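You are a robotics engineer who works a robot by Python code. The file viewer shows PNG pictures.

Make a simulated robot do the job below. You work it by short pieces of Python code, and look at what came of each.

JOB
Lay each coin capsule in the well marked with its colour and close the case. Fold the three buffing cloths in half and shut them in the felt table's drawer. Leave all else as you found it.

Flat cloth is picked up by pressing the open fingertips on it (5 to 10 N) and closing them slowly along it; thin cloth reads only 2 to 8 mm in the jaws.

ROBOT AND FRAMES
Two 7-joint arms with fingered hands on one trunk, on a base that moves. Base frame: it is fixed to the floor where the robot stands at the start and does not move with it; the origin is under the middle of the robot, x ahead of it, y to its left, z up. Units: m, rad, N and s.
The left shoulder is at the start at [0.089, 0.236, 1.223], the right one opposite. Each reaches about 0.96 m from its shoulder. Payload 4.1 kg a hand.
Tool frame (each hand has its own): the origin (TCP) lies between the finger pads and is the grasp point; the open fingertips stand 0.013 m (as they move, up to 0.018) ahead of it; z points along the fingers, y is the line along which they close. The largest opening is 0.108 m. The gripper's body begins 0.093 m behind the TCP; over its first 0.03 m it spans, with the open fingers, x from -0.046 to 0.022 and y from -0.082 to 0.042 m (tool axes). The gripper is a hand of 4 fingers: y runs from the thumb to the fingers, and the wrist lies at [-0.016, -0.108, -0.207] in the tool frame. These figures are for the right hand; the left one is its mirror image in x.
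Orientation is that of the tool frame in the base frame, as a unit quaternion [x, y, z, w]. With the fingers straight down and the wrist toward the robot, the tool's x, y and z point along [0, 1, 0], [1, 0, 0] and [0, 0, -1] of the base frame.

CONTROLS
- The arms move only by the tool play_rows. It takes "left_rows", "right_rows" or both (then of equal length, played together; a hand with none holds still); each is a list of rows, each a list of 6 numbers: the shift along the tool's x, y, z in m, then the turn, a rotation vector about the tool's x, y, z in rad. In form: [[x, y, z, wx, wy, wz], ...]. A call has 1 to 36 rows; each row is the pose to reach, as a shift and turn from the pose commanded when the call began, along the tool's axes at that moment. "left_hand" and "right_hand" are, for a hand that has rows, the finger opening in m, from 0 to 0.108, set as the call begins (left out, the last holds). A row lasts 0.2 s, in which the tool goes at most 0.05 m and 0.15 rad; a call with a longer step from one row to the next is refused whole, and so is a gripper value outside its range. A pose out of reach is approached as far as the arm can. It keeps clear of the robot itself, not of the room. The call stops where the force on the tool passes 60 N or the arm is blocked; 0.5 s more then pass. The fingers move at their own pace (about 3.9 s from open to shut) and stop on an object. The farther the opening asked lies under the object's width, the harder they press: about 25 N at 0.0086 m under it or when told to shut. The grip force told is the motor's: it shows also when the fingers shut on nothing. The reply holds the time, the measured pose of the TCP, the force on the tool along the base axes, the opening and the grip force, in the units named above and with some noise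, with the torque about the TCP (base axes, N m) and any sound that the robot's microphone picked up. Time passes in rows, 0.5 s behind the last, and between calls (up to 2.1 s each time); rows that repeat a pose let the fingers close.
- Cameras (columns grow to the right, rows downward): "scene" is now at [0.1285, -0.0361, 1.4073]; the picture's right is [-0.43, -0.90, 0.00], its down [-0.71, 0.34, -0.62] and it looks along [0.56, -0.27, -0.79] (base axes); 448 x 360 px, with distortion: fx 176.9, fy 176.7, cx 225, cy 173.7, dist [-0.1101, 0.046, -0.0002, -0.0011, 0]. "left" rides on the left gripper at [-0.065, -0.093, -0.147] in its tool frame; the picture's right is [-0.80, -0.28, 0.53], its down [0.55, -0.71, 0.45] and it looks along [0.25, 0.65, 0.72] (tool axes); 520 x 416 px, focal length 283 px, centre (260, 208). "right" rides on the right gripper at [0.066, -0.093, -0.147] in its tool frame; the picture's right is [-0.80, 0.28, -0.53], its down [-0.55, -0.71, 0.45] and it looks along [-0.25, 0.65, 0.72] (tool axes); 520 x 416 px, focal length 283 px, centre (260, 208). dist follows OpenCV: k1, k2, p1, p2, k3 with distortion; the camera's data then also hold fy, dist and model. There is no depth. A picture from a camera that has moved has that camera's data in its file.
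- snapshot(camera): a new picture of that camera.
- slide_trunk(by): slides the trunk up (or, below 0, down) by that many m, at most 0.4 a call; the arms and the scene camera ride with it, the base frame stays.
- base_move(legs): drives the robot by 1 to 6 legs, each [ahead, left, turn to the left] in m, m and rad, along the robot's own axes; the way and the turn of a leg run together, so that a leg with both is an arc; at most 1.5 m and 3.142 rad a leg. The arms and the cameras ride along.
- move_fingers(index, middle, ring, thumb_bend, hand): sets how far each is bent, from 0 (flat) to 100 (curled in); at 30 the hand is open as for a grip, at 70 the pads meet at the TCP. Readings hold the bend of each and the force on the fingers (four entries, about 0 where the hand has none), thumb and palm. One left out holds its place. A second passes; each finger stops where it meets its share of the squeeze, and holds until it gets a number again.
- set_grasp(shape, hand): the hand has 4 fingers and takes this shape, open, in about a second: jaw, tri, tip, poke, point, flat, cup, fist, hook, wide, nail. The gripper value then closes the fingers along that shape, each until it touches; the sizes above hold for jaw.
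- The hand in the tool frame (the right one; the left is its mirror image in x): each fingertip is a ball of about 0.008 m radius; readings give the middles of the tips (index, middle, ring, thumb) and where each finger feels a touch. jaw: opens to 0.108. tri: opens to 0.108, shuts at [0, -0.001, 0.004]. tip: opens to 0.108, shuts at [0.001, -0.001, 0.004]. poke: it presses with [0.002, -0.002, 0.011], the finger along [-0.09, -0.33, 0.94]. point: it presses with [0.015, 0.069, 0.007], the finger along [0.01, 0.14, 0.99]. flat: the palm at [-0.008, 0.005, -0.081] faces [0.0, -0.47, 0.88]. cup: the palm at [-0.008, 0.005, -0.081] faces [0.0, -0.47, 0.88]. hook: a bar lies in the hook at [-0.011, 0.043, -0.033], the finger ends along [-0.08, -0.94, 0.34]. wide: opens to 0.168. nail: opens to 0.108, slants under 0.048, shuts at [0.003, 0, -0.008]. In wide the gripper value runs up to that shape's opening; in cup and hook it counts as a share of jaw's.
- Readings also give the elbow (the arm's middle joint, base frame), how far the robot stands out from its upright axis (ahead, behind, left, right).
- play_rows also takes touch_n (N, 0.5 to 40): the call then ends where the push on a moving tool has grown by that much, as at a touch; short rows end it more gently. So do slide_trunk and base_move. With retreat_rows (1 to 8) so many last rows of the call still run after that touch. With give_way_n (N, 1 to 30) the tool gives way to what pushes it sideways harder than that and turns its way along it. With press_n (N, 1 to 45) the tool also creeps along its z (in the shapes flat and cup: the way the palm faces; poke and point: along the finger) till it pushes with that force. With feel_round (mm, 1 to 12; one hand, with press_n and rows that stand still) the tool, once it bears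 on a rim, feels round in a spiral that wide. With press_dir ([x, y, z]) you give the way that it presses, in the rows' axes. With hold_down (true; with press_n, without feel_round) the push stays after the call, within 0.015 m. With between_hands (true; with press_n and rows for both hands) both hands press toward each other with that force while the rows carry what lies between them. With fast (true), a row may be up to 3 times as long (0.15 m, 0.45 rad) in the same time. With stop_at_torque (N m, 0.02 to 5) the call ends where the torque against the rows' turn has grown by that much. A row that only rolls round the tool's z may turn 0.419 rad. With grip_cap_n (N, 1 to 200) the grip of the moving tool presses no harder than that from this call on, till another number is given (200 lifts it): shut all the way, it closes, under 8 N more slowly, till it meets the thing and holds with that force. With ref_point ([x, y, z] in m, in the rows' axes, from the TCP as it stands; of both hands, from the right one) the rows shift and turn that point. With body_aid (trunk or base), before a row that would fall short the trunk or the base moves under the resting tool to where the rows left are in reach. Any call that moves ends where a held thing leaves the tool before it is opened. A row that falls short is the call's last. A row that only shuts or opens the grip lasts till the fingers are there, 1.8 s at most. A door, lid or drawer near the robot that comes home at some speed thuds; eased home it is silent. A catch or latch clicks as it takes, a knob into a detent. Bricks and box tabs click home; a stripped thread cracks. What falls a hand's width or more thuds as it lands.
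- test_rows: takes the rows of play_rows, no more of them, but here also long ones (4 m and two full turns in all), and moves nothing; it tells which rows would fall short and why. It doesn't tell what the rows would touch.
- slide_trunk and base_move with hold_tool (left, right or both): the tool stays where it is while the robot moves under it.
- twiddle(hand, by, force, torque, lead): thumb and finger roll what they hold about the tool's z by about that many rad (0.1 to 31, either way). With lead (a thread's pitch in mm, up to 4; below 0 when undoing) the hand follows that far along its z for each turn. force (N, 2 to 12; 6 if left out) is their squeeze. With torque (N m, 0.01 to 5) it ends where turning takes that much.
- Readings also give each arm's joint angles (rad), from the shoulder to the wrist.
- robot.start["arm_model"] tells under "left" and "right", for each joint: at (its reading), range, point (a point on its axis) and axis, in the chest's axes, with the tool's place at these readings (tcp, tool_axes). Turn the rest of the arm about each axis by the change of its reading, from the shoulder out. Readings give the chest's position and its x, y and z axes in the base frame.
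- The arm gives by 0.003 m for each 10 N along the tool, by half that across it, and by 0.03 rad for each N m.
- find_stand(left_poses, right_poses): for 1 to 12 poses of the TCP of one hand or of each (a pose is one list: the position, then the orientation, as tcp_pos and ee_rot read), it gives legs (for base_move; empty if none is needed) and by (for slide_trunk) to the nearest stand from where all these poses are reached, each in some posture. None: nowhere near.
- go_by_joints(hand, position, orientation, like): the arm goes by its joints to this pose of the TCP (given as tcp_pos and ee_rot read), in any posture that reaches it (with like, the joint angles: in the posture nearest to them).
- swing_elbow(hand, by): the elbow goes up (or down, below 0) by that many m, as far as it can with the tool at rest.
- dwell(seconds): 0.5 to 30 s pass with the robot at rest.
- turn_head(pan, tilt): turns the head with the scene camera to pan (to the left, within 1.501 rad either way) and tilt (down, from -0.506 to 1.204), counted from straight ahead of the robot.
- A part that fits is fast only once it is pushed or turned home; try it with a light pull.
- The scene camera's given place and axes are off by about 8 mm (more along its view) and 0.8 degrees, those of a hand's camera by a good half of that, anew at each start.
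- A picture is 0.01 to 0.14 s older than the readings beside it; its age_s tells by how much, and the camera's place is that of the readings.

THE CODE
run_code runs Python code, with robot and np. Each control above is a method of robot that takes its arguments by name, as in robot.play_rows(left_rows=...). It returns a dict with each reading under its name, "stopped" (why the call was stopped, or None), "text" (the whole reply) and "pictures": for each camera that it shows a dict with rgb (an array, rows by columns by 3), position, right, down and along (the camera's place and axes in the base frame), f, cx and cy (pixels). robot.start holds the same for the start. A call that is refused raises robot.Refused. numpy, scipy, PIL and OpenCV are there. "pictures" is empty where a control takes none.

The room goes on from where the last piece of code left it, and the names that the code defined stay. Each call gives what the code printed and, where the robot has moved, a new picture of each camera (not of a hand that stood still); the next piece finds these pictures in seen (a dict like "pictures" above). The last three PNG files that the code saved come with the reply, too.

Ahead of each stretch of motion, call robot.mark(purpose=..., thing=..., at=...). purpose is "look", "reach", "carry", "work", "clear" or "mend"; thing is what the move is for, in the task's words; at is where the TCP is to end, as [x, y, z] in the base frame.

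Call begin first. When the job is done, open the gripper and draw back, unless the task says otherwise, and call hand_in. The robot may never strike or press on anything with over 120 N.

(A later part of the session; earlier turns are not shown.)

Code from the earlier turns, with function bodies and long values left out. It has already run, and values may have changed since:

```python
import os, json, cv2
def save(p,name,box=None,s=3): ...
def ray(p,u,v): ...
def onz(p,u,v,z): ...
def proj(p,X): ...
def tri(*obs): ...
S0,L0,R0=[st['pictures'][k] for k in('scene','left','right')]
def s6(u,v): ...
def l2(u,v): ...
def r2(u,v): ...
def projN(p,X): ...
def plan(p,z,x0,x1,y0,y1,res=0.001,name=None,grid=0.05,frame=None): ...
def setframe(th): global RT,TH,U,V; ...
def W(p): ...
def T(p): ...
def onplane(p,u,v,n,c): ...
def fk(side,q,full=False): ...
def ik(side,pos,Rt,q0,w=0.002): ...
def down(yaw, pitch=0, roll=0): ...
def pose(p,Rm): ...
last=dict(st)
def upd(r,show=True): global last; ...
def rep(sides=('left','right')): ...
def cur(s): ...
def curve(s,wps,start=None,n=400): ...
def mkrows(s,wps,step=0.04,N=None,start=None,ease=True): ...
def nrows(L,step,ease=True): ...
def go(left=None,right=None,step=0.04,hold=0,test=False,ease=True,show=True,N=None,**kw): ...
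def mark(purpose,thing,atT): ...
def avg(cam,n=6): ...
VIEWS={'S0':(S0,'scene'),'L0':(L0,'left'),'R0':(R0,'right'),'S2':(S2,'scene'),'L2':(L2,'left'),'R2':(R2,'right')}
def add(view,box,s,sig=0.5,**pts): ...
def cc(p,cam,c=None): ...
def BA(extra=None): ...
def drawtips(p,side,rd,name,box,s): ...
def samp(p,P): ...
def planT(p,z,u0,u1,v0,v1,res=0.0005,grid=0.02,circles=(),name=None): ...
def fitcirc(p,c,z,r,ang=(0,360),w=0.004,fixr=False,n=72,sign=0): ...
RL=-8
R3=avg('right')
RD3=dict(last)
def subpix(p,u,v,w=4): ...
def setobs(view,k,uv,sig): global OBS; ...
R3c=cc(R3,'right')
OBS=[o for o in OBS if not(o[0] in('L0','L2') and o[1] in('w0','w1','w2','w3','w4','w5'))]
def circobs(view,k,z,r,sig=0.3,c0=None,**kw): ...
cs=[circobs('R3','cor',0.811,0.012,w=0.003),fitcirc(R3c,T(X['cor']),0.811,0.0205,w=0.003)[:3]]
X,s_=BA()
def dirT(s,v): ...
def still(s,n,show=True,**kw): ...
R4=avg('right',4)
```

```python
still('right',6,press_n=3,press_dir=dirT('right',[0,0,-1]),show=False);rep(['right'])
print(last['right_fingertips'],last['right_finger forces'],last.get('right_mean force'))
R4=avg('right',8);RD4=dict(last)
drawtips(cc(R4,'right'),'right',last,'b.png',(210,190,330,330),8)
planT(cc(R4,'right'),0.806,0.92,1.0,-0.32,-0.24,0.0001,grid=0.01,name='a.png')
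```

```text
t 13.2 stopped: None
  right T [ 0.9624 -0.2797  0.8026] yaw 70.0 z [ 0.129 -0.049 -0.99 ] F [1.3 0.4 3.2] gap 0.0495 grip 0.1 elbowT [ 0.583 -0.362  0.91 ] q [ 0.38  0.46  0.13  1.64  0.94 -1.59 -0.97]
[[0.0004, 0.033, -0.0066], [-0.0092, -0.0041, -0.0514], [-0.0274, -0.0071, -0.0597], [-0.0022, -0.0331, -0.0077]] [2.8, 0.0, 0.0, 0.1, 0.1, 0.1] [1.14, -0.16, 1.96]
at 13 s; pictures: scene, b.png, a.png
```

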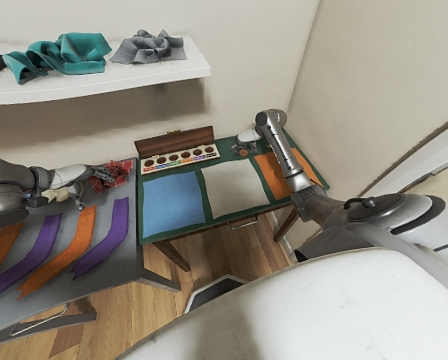

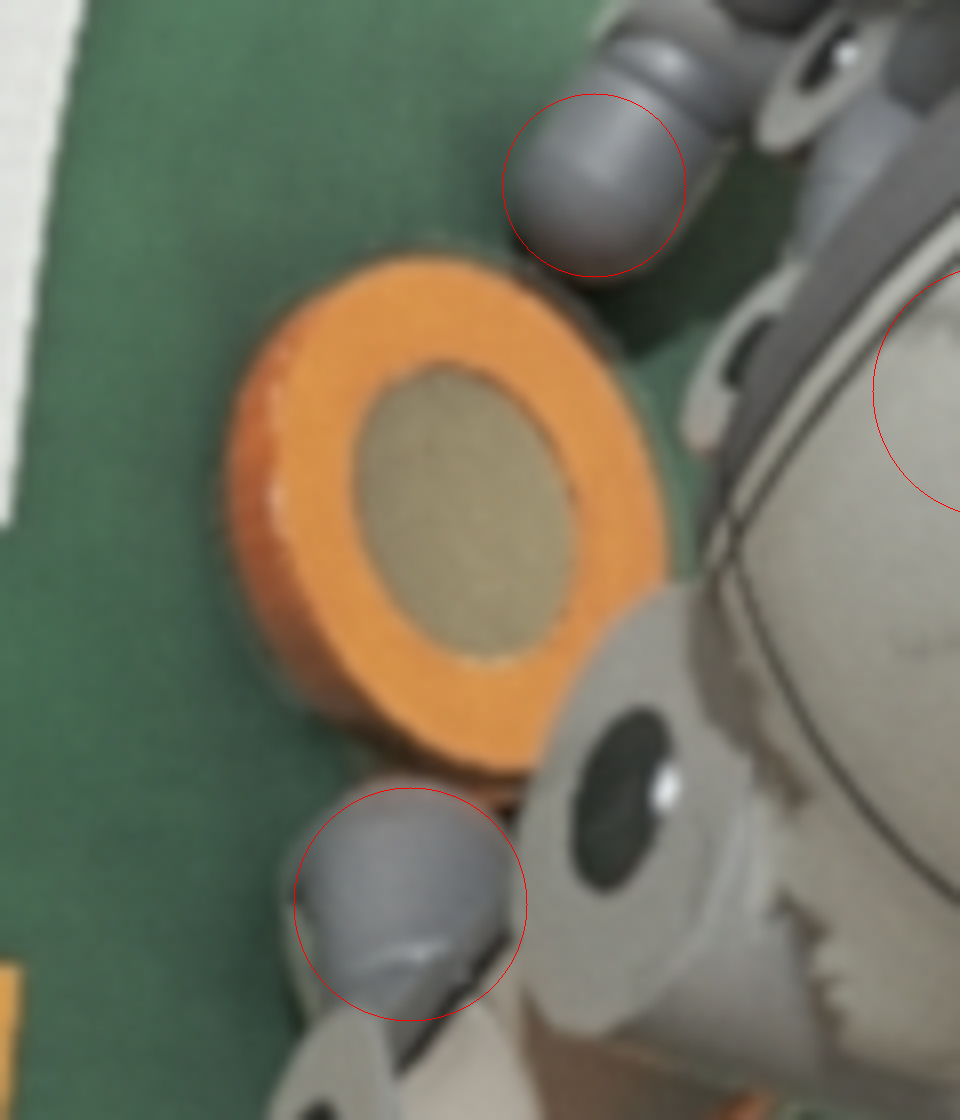

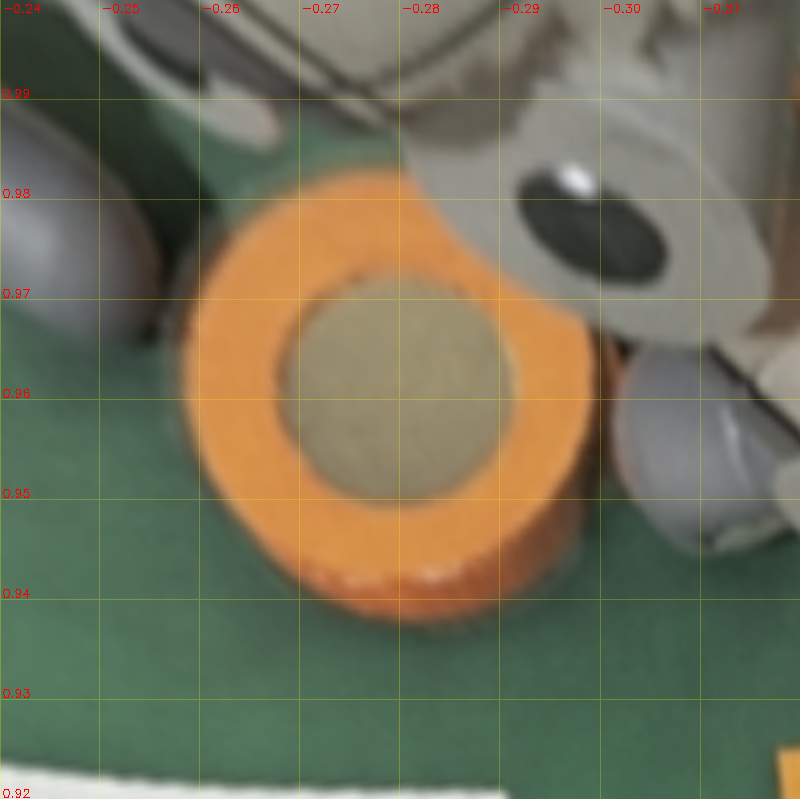

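```python
still('right',6,press_n=3,press_dir=dirT('right',[0,0,-1]),right_hand=0.0,grip_cap_n=5,show=False);rep(['right'])
print(last['right_fingertips'],last['right_finger forces'])
if last['right_finger_gap']>0.034:
    mark('carry','orange coin capsule',[1.0206,-0.0088,0.822])
    p,Rm=cur('right')
    go(right=[(p+[0,0,0.03],None)],step=0.009,show=False);rep(['right'])
    print(last['right_fingertips'],last['right_finger forces'])
R5=avg('right',4);RD5=dict(last)
drawtips(cc(R5,'right'),'right',last,'b.png',(210,190,330,330),8)
```

```text
t 15.8 stopped: None
  right T [ 0.9617 -0.2794  0.8015] yaw 70.0 z [ 0.127 -0.051 -0.991] F [1.4 0.9 2.9] gap 0.0389 grip 5.0 elbowT [ 0.583 -0.362  0.909] q [ 0.38  0.46  0.13  1.64  0.94 -1.59 -0.97]
[[0.0008, 0.0254, -0.0077], [-0.0103, -0.0029, -0.0605], [-0.0267, -0.0059, -0.0699], [-0.0004, -0.0283, -0.0095]] [6.0, 0.0, 0.0, 0.0, 3.6, 0.1]
t 17.2 stopped: None
  right T [ 0.9618 -0.2793  0.8302] yaw 70.1 z [ 0.127 -0.049 -0.991] F [-0.4  0.2 -0.6] gap 0.0383 grip 5.1 elbowT [ 0.59  -0.366  0.916] q [ 0.4   0.48  0.14  1.69  0.96 -1.64 -0.92]
[[0.0008, 0.0254, -0.0077], [-0.0103, -0.0029, -0.0605], [-0.0267, -0.0059, -0.0699], [-0.0004, -0.0283, -0.0095]] [4.0, 0.0, 0.0, 0.0, 3.8, 0.1]
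at 17 s; pictures: scene, right, b.png
```

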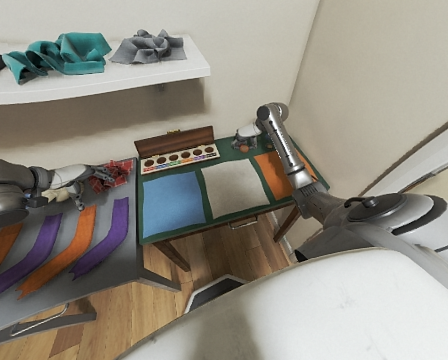

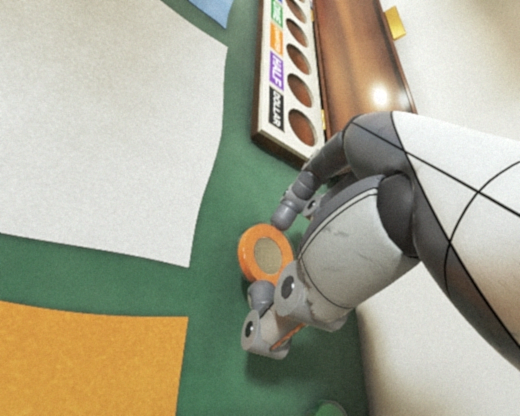

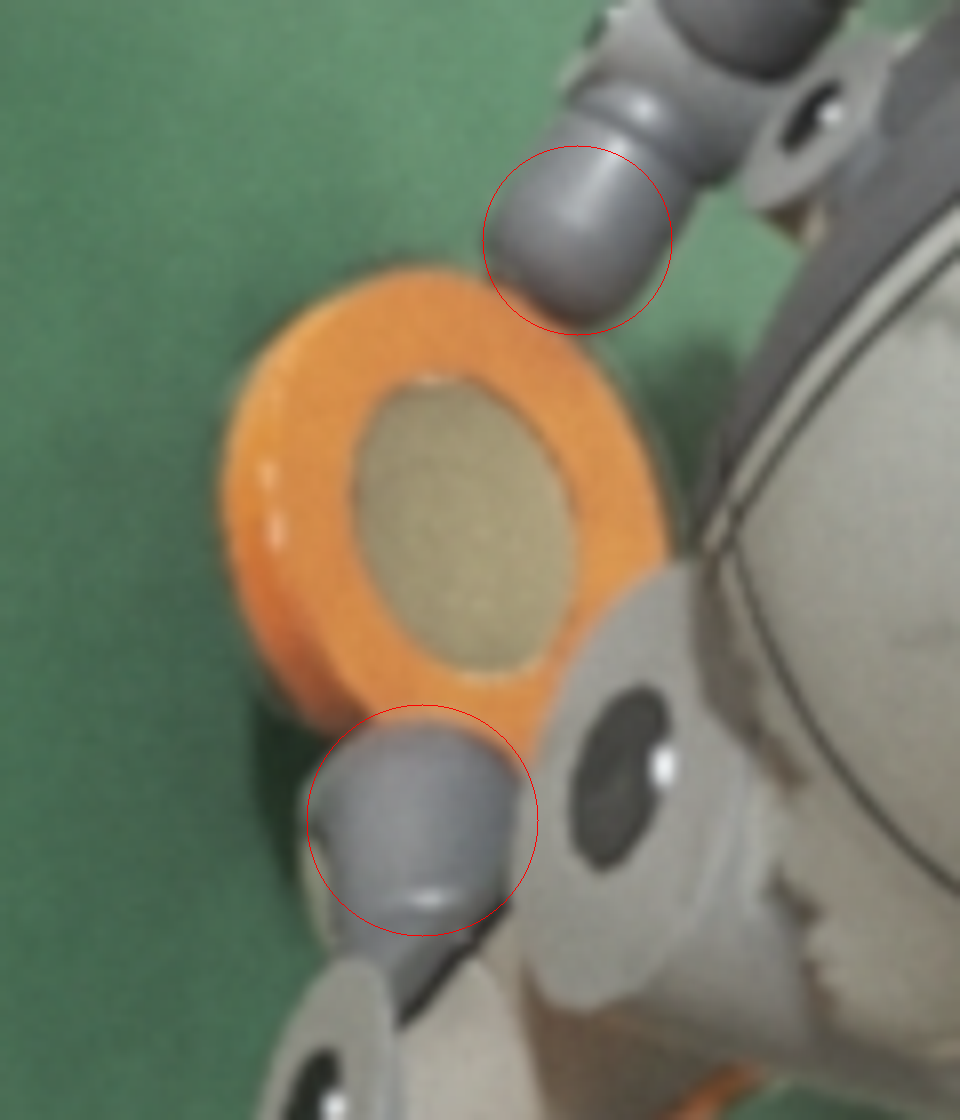

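```python
ZT=0.801;ZC=0.806;ZW=0.8172
def inhand(p,dz=0.0045,r0=0.0116):
    pos,Rm=cur('right');t=T(pos)
    a=fitcirc(cc(p,'right'),t,t[2]+dz,0.0205,w=0.003)
    return a,Rm.T@(W([a[0],a[1],t[2]+dz])-pos)
a,off=inhand(R5);print(a,off)
planT(cc(R5,'right'),T(cur('right')[0])[2]+0.0045,0.92,1.0,-0.32,-0.24,0.00015,grid=0.01,name='a.png',circles=[a[:3]])
Rp=down(78,0,RL)
tgt=W([1.0206,-0.0088,ZW+0.0045+0.013])-Rp@off
go(right=[(W([0.975,-0.21,0.85]),down(72,0,RL)),(W([1.005,-0.06,0.85]),down(77,0,RL)),(tgt,Rp)],step=0.035,show=False);rep(['right'])
R6=avg('right',6);RD6=dict(last)
save(R6,'b.png',None,2.5)
planT(cc(R6,'right'),ZW,0.94,1.1,-0.15,0.2,0.0003,name='c.png')
```

```text
[ 0.9606 -0.2799  0.0201  0.0004] [ 0.0003 -0.001  -0.0046]
t 19.7 stopped: None
  right T [ 1.0231 -0.0075  0.8295] yaw 77.7 z [ 0.139 -0.033 -0.99 ] F [-0.4 -0.5 -0.7] gap 0.0383 grip 4.8 elbowT [ 0.674 -0.227  0.95 ] q [ 0.71  0.22 -0.24  1.4   0.78 -1.43 -0.77]
at 20 s; pictures: scene, right, a.png, b.png, c.png
```

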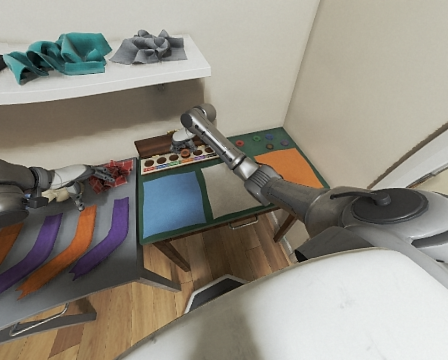

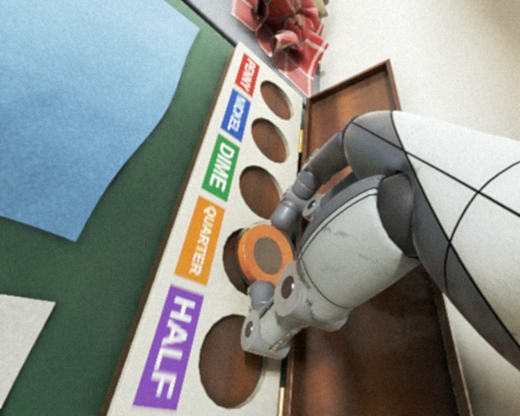

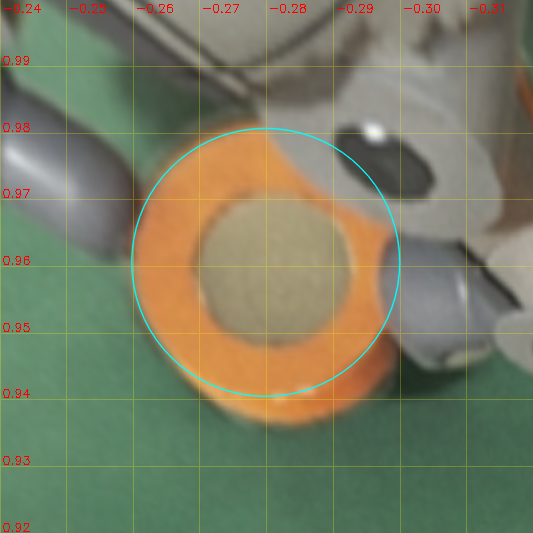

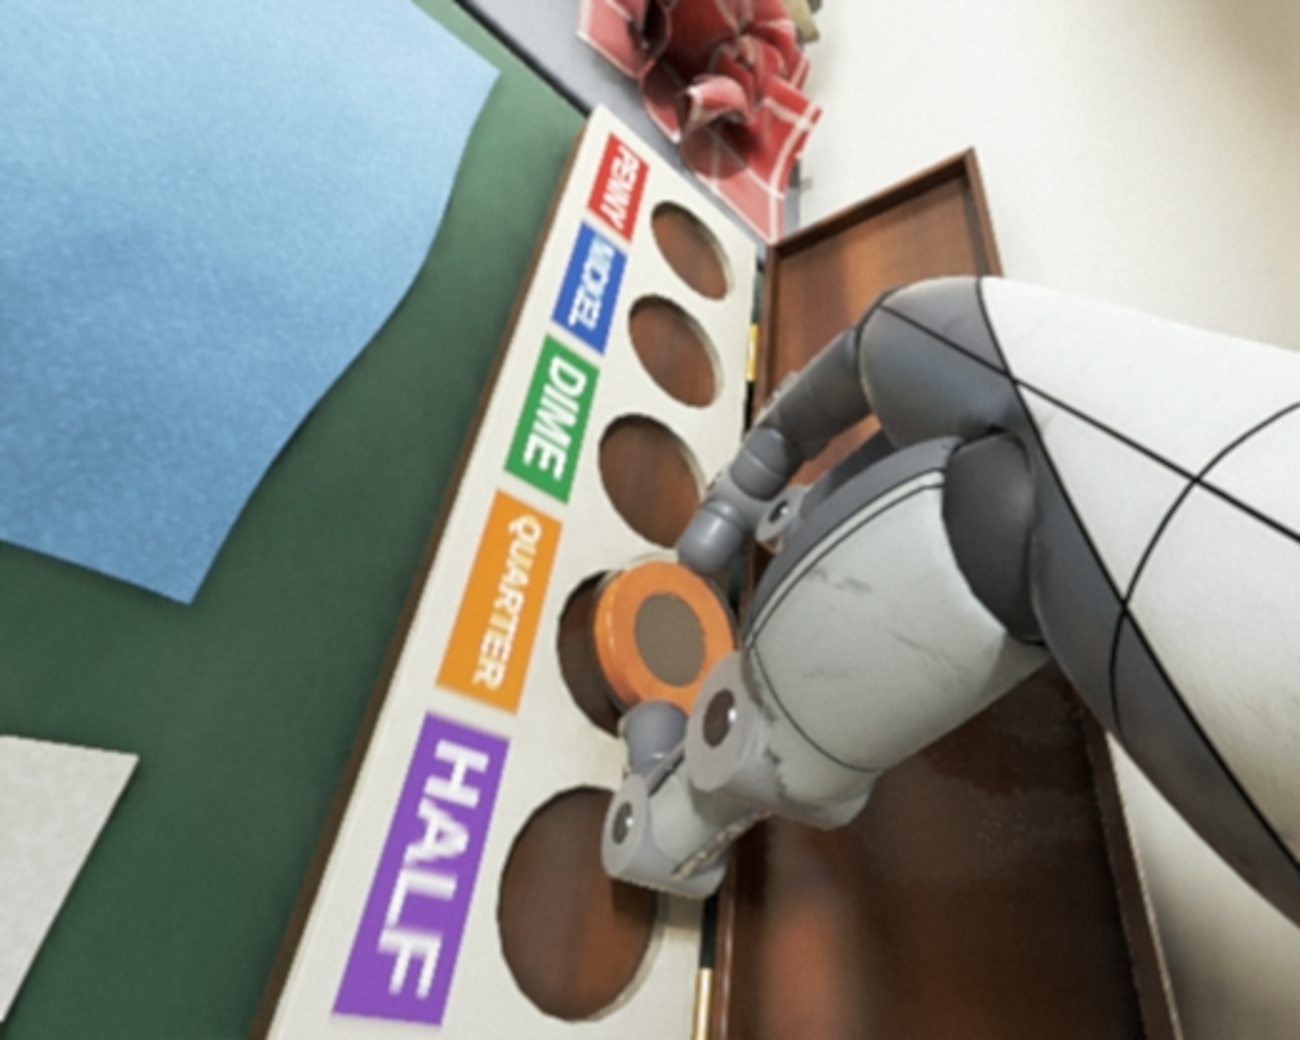

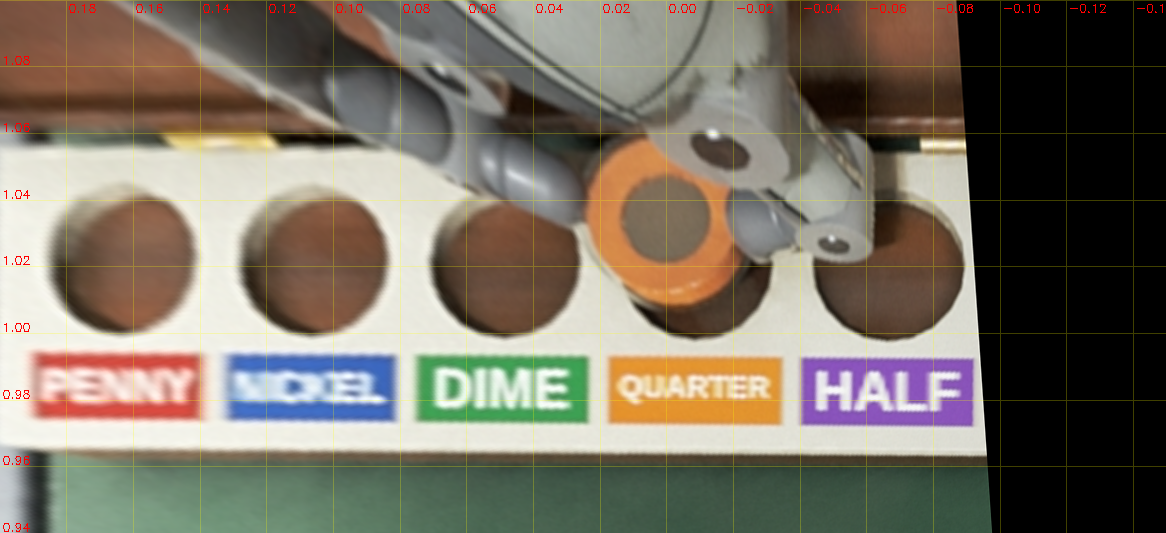

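```python
VIEWS['R6']=(R6,'right');VIEWS['R4']=(R4,'right')
for k in('w0','w1','w2','w4'): circobs('R6',k,ZW,0.0222,sign=1,w=0.002,ang=(0,360) if k in('w0','w1') else (60,300))
circobs('R6','w3',ZW,0.0222,sign=1,w=0.002,ang=(150,260),fixr=True,sig=1)
for view,ks in(('R6',['bFL','bFR','wFL']),('R4',['wFR','oFL','wFL'])):
    for k in ks:
        uv=proj(cc(*VIEWS[view]),X[k]);c=subpix(VIEWS[view][0],*uv);print(view,k,c-uv);setobs(view,k,c,0.35)
OBS=[o for o in OBS if o[1] not in('caseNR','caseNL') or o[0] in('S0','S2','R2','L2')]
X,s_=BA(lambda Vc,X,zt,zw:[[(zt-0.8022)/0.001]])
for k in('w0','w1','w2','w3','w4','w5','cred','cor','cpur'): print(k,T(X[k]))
R6c=cc(R6,'right')
t=T(cur('right')[0])
a=fitcirc(R6c,t,t[2]+0.0045,0.0205,w=0.003);print('cap',a)
b=fitcirc(R6c,t,t[2]+0.003,0.0116,w=0.003);print('coin',b)
planT(R6c,t[2]+0.0045,0.98,1.06,-0.05,0.03,0.00012,grid=0.01,name='a.png',circles=[a[:3],b[:3]])
planT(R6c,X['w3'][2],0.98,1.06,-0.1,0.08,0.00015,grid=0.01,name='b.png',circles=[list(T(X[k])[:2])+[0.0225] for k in('w2','w3','w4')])
```

```text
R6 w0 [1.0218 0.1632 0.0221 0.0003]
R6 w1 [1.0218 0.1059 0.0223 0.0002]
R6 w2 [1.0212 0.0484 0.0224 0.0001]
R6 w4 [ 1.0205 -0.0667  0.0227  0.0001]
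R6 w3 [ 1.0204 -0.0092  0.0222  0.0001]
R6 bFL [-1.8078 -0.7305]
R6 bFR [ 0.1516 -1.0683]
R6 wFL [-1.5005  0.3679]
R4 wFR [ 0.1131 -0.9066]
R4 oFL [ 0.2992 -0.7168]
R4 wFL [ 0.3154 -0.6769]
scene [-0.0013 -0.0029 -0.0078 -0.0027 -0.0031  0.0056]
left [-0.     -0.0006  0.0049 -0.0113 -0.0058 -0.0084]
right [-0.0028  0.0052  0.0024 -0.008  -0.0043  0.0026]
zt,zw [0.8023 0.8192] rms 0.48413386098091205 [0.001  0.0011]
w0 [1.0215 0.1616 0.8192]
w1 [1.0214 0.1044 0.8192]
w2 [1.0208 0.0472 0.8192]
w3 [ 1.0201 -0.0099  0.8193]
w4 [ 1.0199 -0.0669  0.8192]
w5 [ 1.0195 -0.124   0.8191]
cred [ 1.0307 -0.284   0.8087]
cor [ 0.9619 -0.2798  0.8076]
cpur [ 0.9662 -0.5105  0.8056]
cap [ 1.0234 -0.0083  0.0202  0.0003]
coin [ 1.0232 -0.0083  0.0121  0.0001]
at 20 s; pictures: a.png, b.png
```

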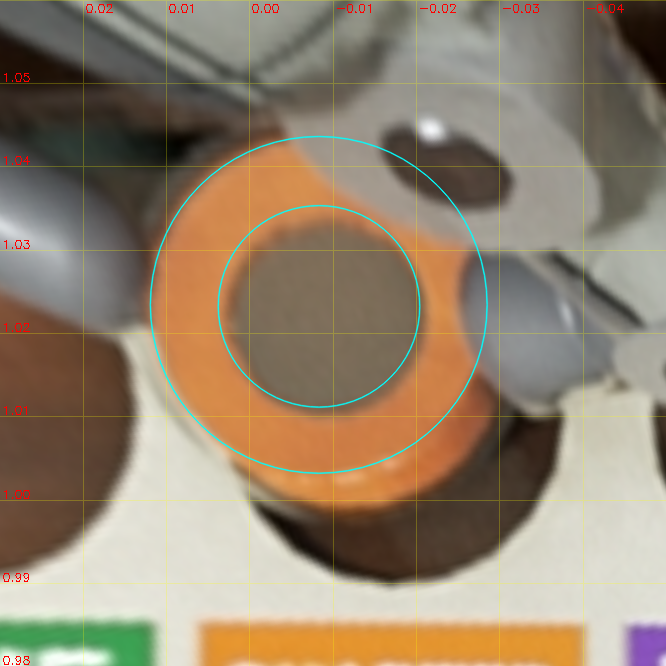

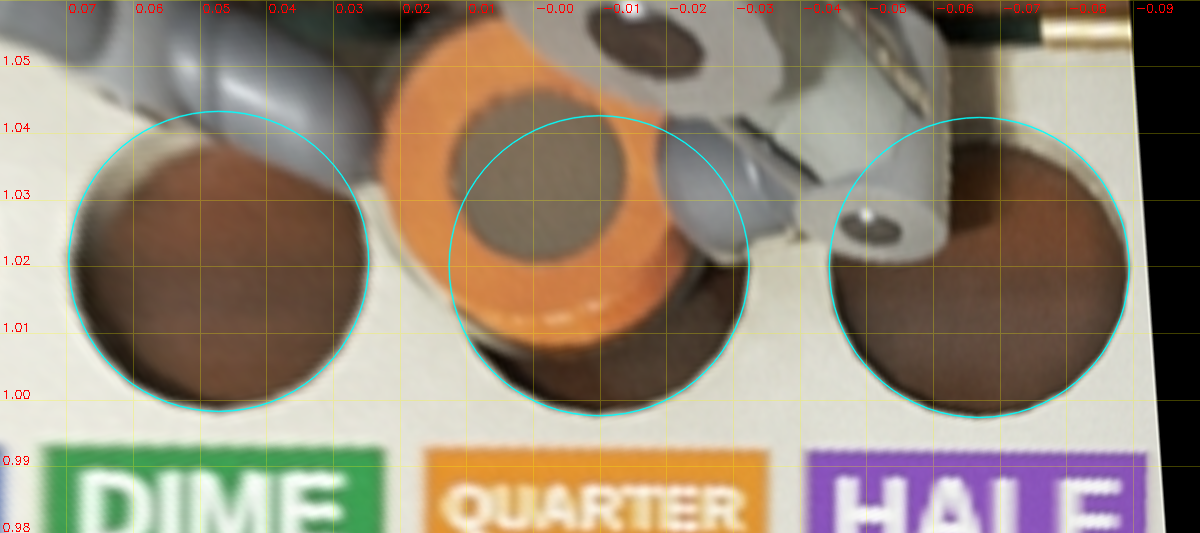

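```python
ZW=0.8192
p,Rm=cur('right')
go(right=[(W([T(p)[0]-0.0025,T(p)[1]-0.0012,0.8205]),Rm)],N=3,show=False);rep(['right'])
still('right',5,press_n=2,press_dir=dirT('right',[0,0,-1]),show=False);rep(['right']);print(last['right_finger forces'])
R7=avg('right',6);R7c=cc(R7,'right')
t=T(cur('right')[0])
a=fitcirc(R7c,t,t[2]+0.006,0.0203,w=0.003);print('cap',a)
ws=[fitcirc(R7c,T(X[k]),ZW,0.0225,sign=1,w=0.002,ang=(80,280),fixr=True) for k in('w2','w4')];print(ws,np.mean(ws,0))
planT(R7c,ZW,0.98,1.06,-0.1,0.08,0.00015,grid=0.01,name='b.png',circles=[w[:3] for w in ws]+[np.mean(ws,0)[:3]])
save(R7,'a.png',(200,180,330,330),7)
```

```text
t 21.0 stopped: None
  right T [ 1.0206 -0.0092  0.8207] yaw 77.7 z [ 0.139 -0.031 -0.99 ] F [-0.1  0.5  1. ] gap 0.0385 grip 5.2 elbowT [ 0.669 -0.229  0.945] q [ 0.7   0.22 -0.24  1.4   0.78 -1.42 -0.78]
t 22.5 stopped: None
  right T [ 1.0206 -0.01    0.8206] yaw 77.7 z [ 0.139 -0.031 -0.99 ] F [-0.1  0.8  2.1] gap 0.038 grip 5.1 elbowT [ 0.669 -0.229  0.945] q [ 0.7   0.22 -0.24  1.4   0.78 -1.42 -0.78]
[7.0, 0.0, 0.1, 0.1, 4.3, 0.1]
cap [ 1.0177 -0.0106  0.0199  0.0007]
[array([1.0212, 0.047 , 0.0225, 0.0002]), array([ 1.0201, -0.0669,  0.0225,  0.0001])] [ 1.0207 -0.0099  0.0225  0.0001]
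at 23 s; pictures: scene, right, b.png, a.png
```

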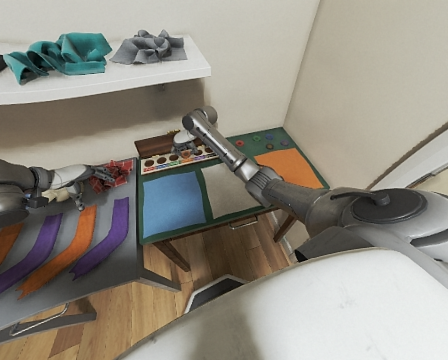

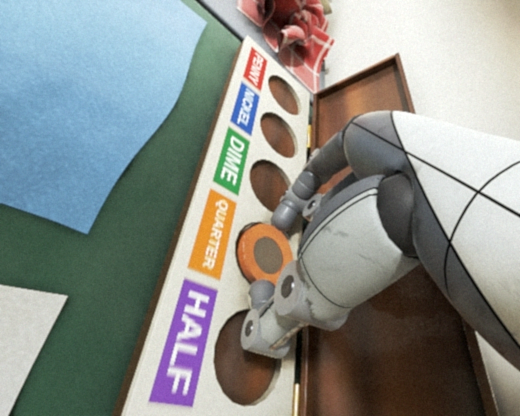

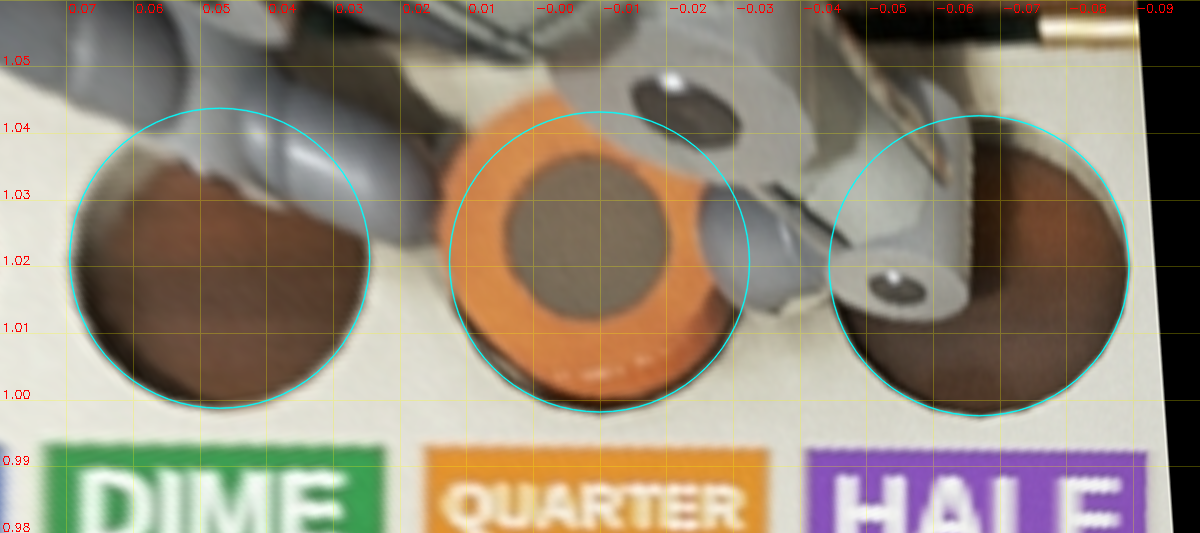

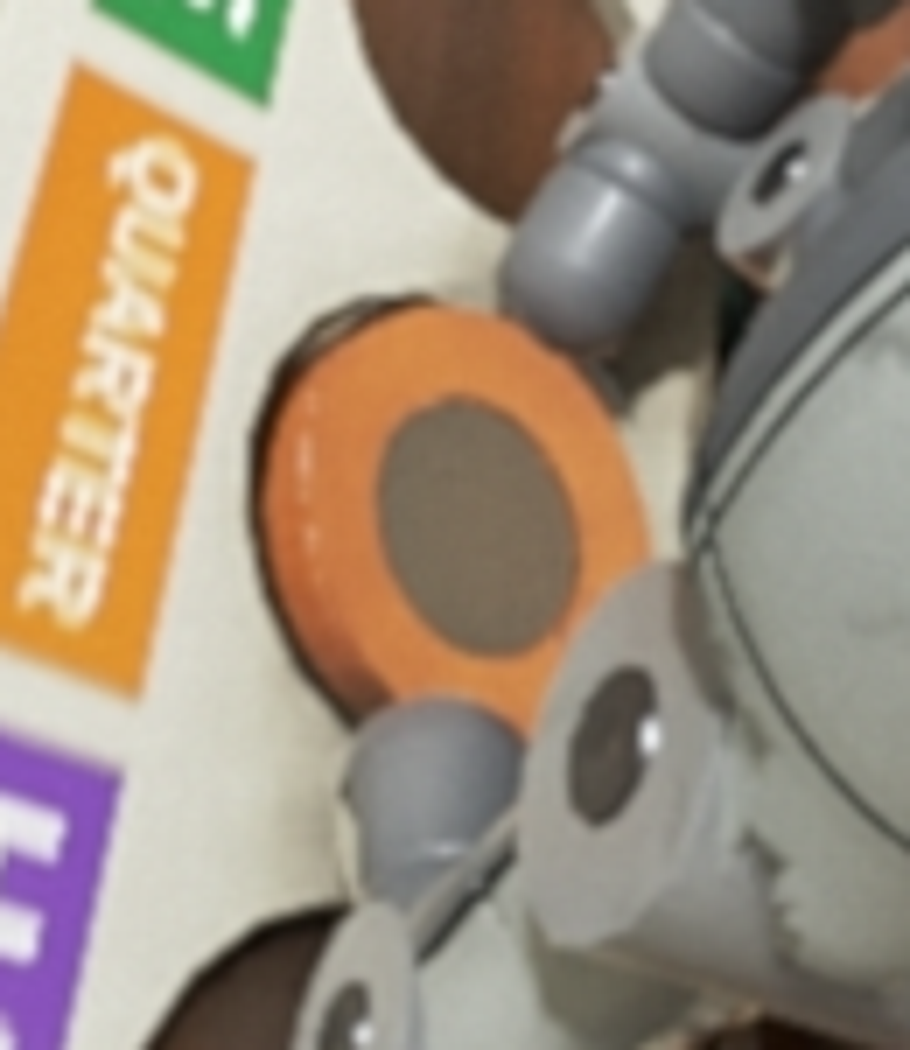

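```python
coinref=fitcirc(R7c,t,t[2]+0.003,0.012,w=0.003);print('coin rel TCP',coinref[:2]-t[:2],coinref[2])
mark('clear','orange coin capsule',[1.01,-0.03,0.85])
def release(side='right',gap=0.05,n=3):
    up=np.array(dirT(side,[0,0,1]))
    rows=[list(up*0.001*min(i+1,2))+[0,0,0] for i in range(n)]+[list(up*h)+[0,0,0] for h in(0.005,0.015,0.026)]
    return upd(robot.play_rows(**{side+'_rows':rows,side+'_hand':gap}),False)
r=release();rep(['right']);print([l for l in r['text'].split('\n') if 'sound' in l or 'hear' in l])
R8=avg('right',4);save(R8,'a.png',(130,130,370,400),4)
```

```text
coin rel TCP [ 0.0003 -0.0006] 0.012180712277095416
t 24.1 stopped: None
  right T [ 1.0207 -0.0101  0.8463] yaw 77.7 z [ 0.141 -0.031 -0.99 ] F [ 0.3  0.6 -1.1] gap 0.05 grip 0.0 elbowT [ 0.675 -0.231  0.952] q [ 0.72  0.24 -0.23  1.44  0.79 -1.46 -0.74]
[]
at 24 s; pictures: scene, right, a.png
```

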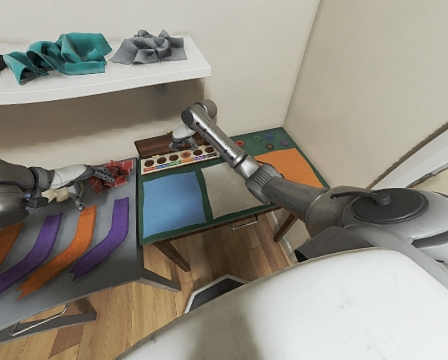

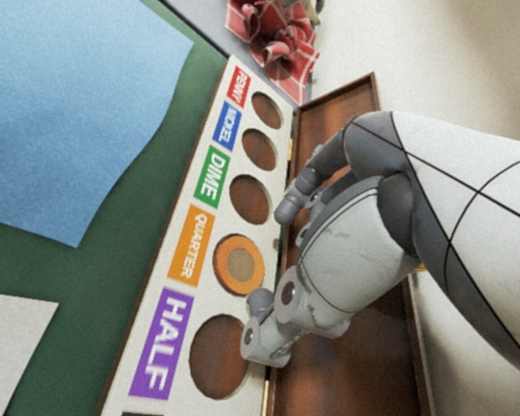

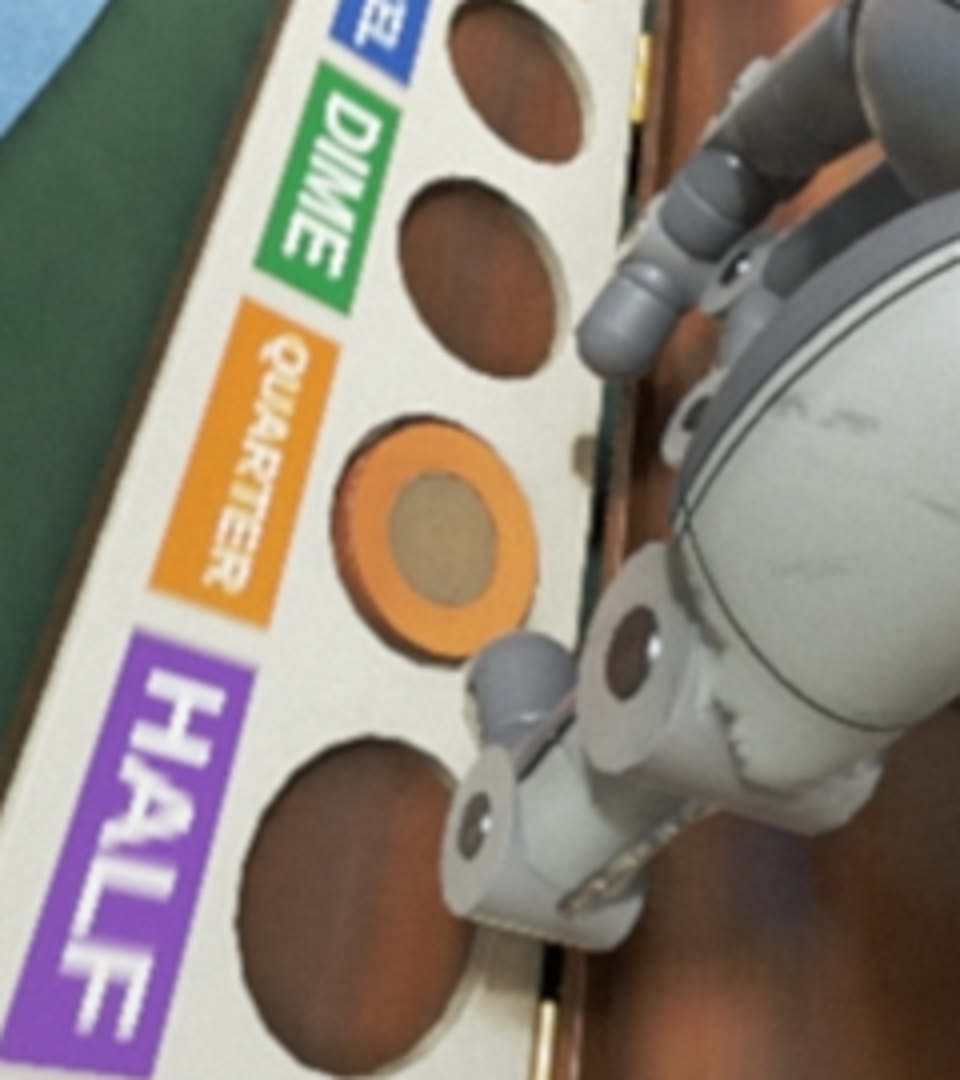

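```python
R8c=cc(R8,'right')
for z in(0.8205,0.822,0.824): print(z,fitcirc(R8c,T(X['w3']),z-0.002,0.012,w=0.003),fitcirc(R8c,T(X['w3']),z,0.0203,w=0.002))
S3=avg('scene',6)
planT(cc(S3,'scene'),0.807,0.85,1.15,-0.62,-0.2,0.0004,name='a.png')
planT(cc(S0,'scene'),0.807,0.85,1.15,-0.62,-0.2,0.0004,name='c.png')
CAP={'red':T(X['cred'])[:2]}
mark('reach','red coin capsule',[*CAP['red'],0.803])
go(right=[(W([1.008,-0.10,0.856]),None),(W([1.012,-0.22,0.856]),None),(W([*CAP['red'],0.832]),down(75,0,RL))],step=0.04,show=False);rep(['right'])
R9=avg('right',4);R9c=cc(R9,'right')
a=fitcirc(R9c,CAP['red'],0.8075,0.0203,w=0.003);b=fitcirc(R9c,CAP['red'],0.8045,0.0095,w=0.003);print(a,b)
planT(R9c,0.8075,0.97,1.12,-0.42,-0.22,0.0002,name='b.png',circles=[a[:3]])
```

```text
0.8205 [ 1.022  -0.0093  0.0122  0.0001] [ 1.0198 -0.0104  0.0223  0.0001]
0.822 [ 1.021  -0.01    0.0121  0.0001] [ 1.0187 -0.0108  0.0218  0.0001]
0.824 [ 1.0197 -0.0109  0.0119  0.0001] [ 1.0173 -0.0115  0.0213  0.0002]
t 26.9 stopped: None
  right T [ 1.0311 -0.2836  0.8325] yaw 75.0 z [ 0.132 -0.036 -0.991] F [ 0.   0.5 -0.8] gap 0.05 grip 0.0 elbowT [ 0.652 -0.372  0.97 ] q [ 0.59  0.57  0.03  1.35  1.07 -1.54 -1.08]
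[ 1.0319 -0.2848  0.0203  0.0002] [ 1.0331 -0.2842  0.0098  0.0001]
at 27 s; pictures: scene, right, a.png, c.png, b.png
```

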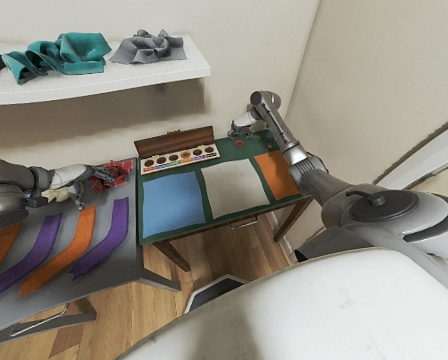

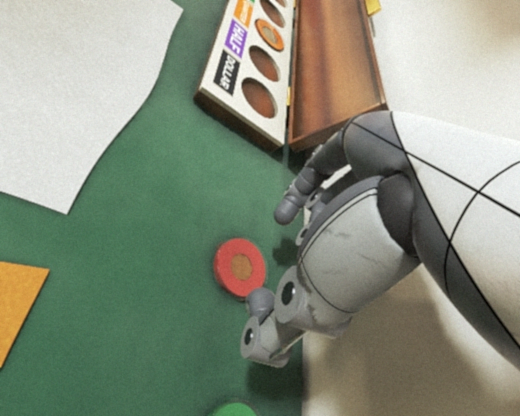

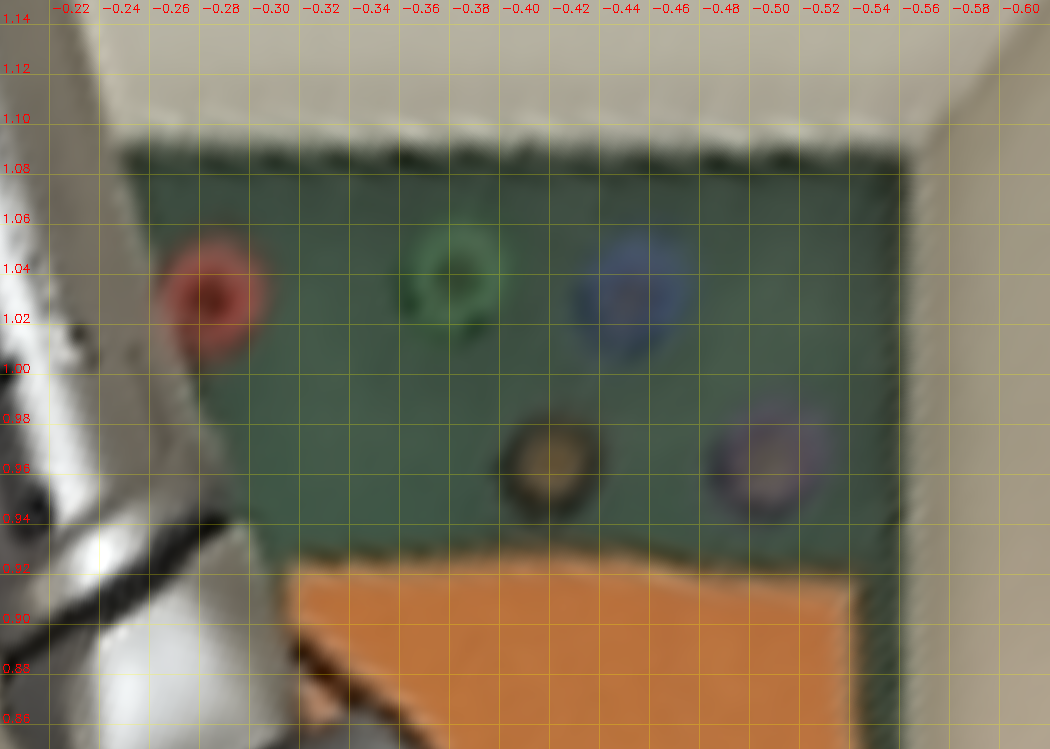

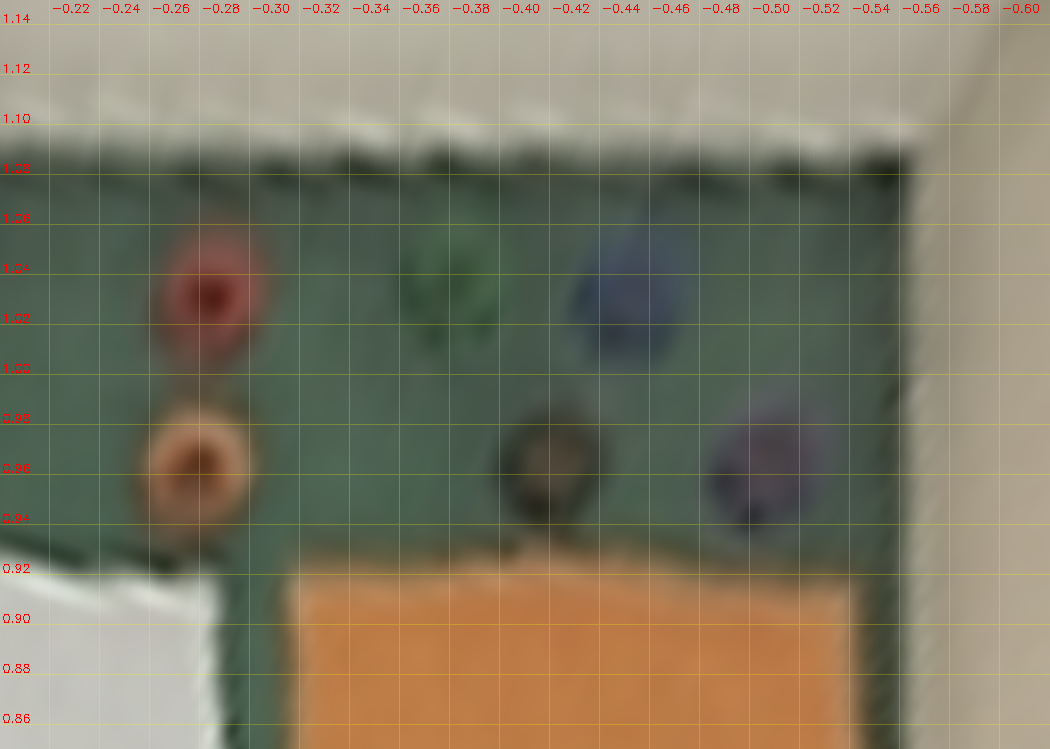

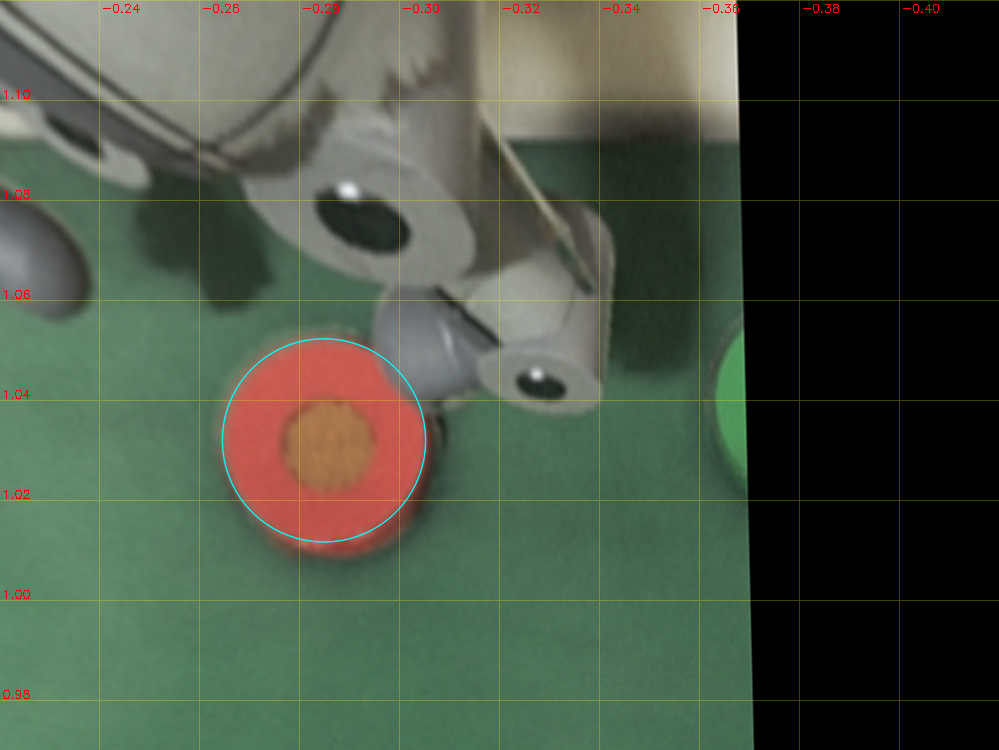

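```python
L3=avg('left',6)
planT(R8c,ZW,0.985,1.06,-0.1,0.08,0.00013,grid=0.01,name='a.png')
save(R9,'b.png',(230,0,310,90),12)
save(L3,'c.png',(265,30,335,115),12)
```

```text
at 27 s; pictures: a.png, b.png, c.png
```

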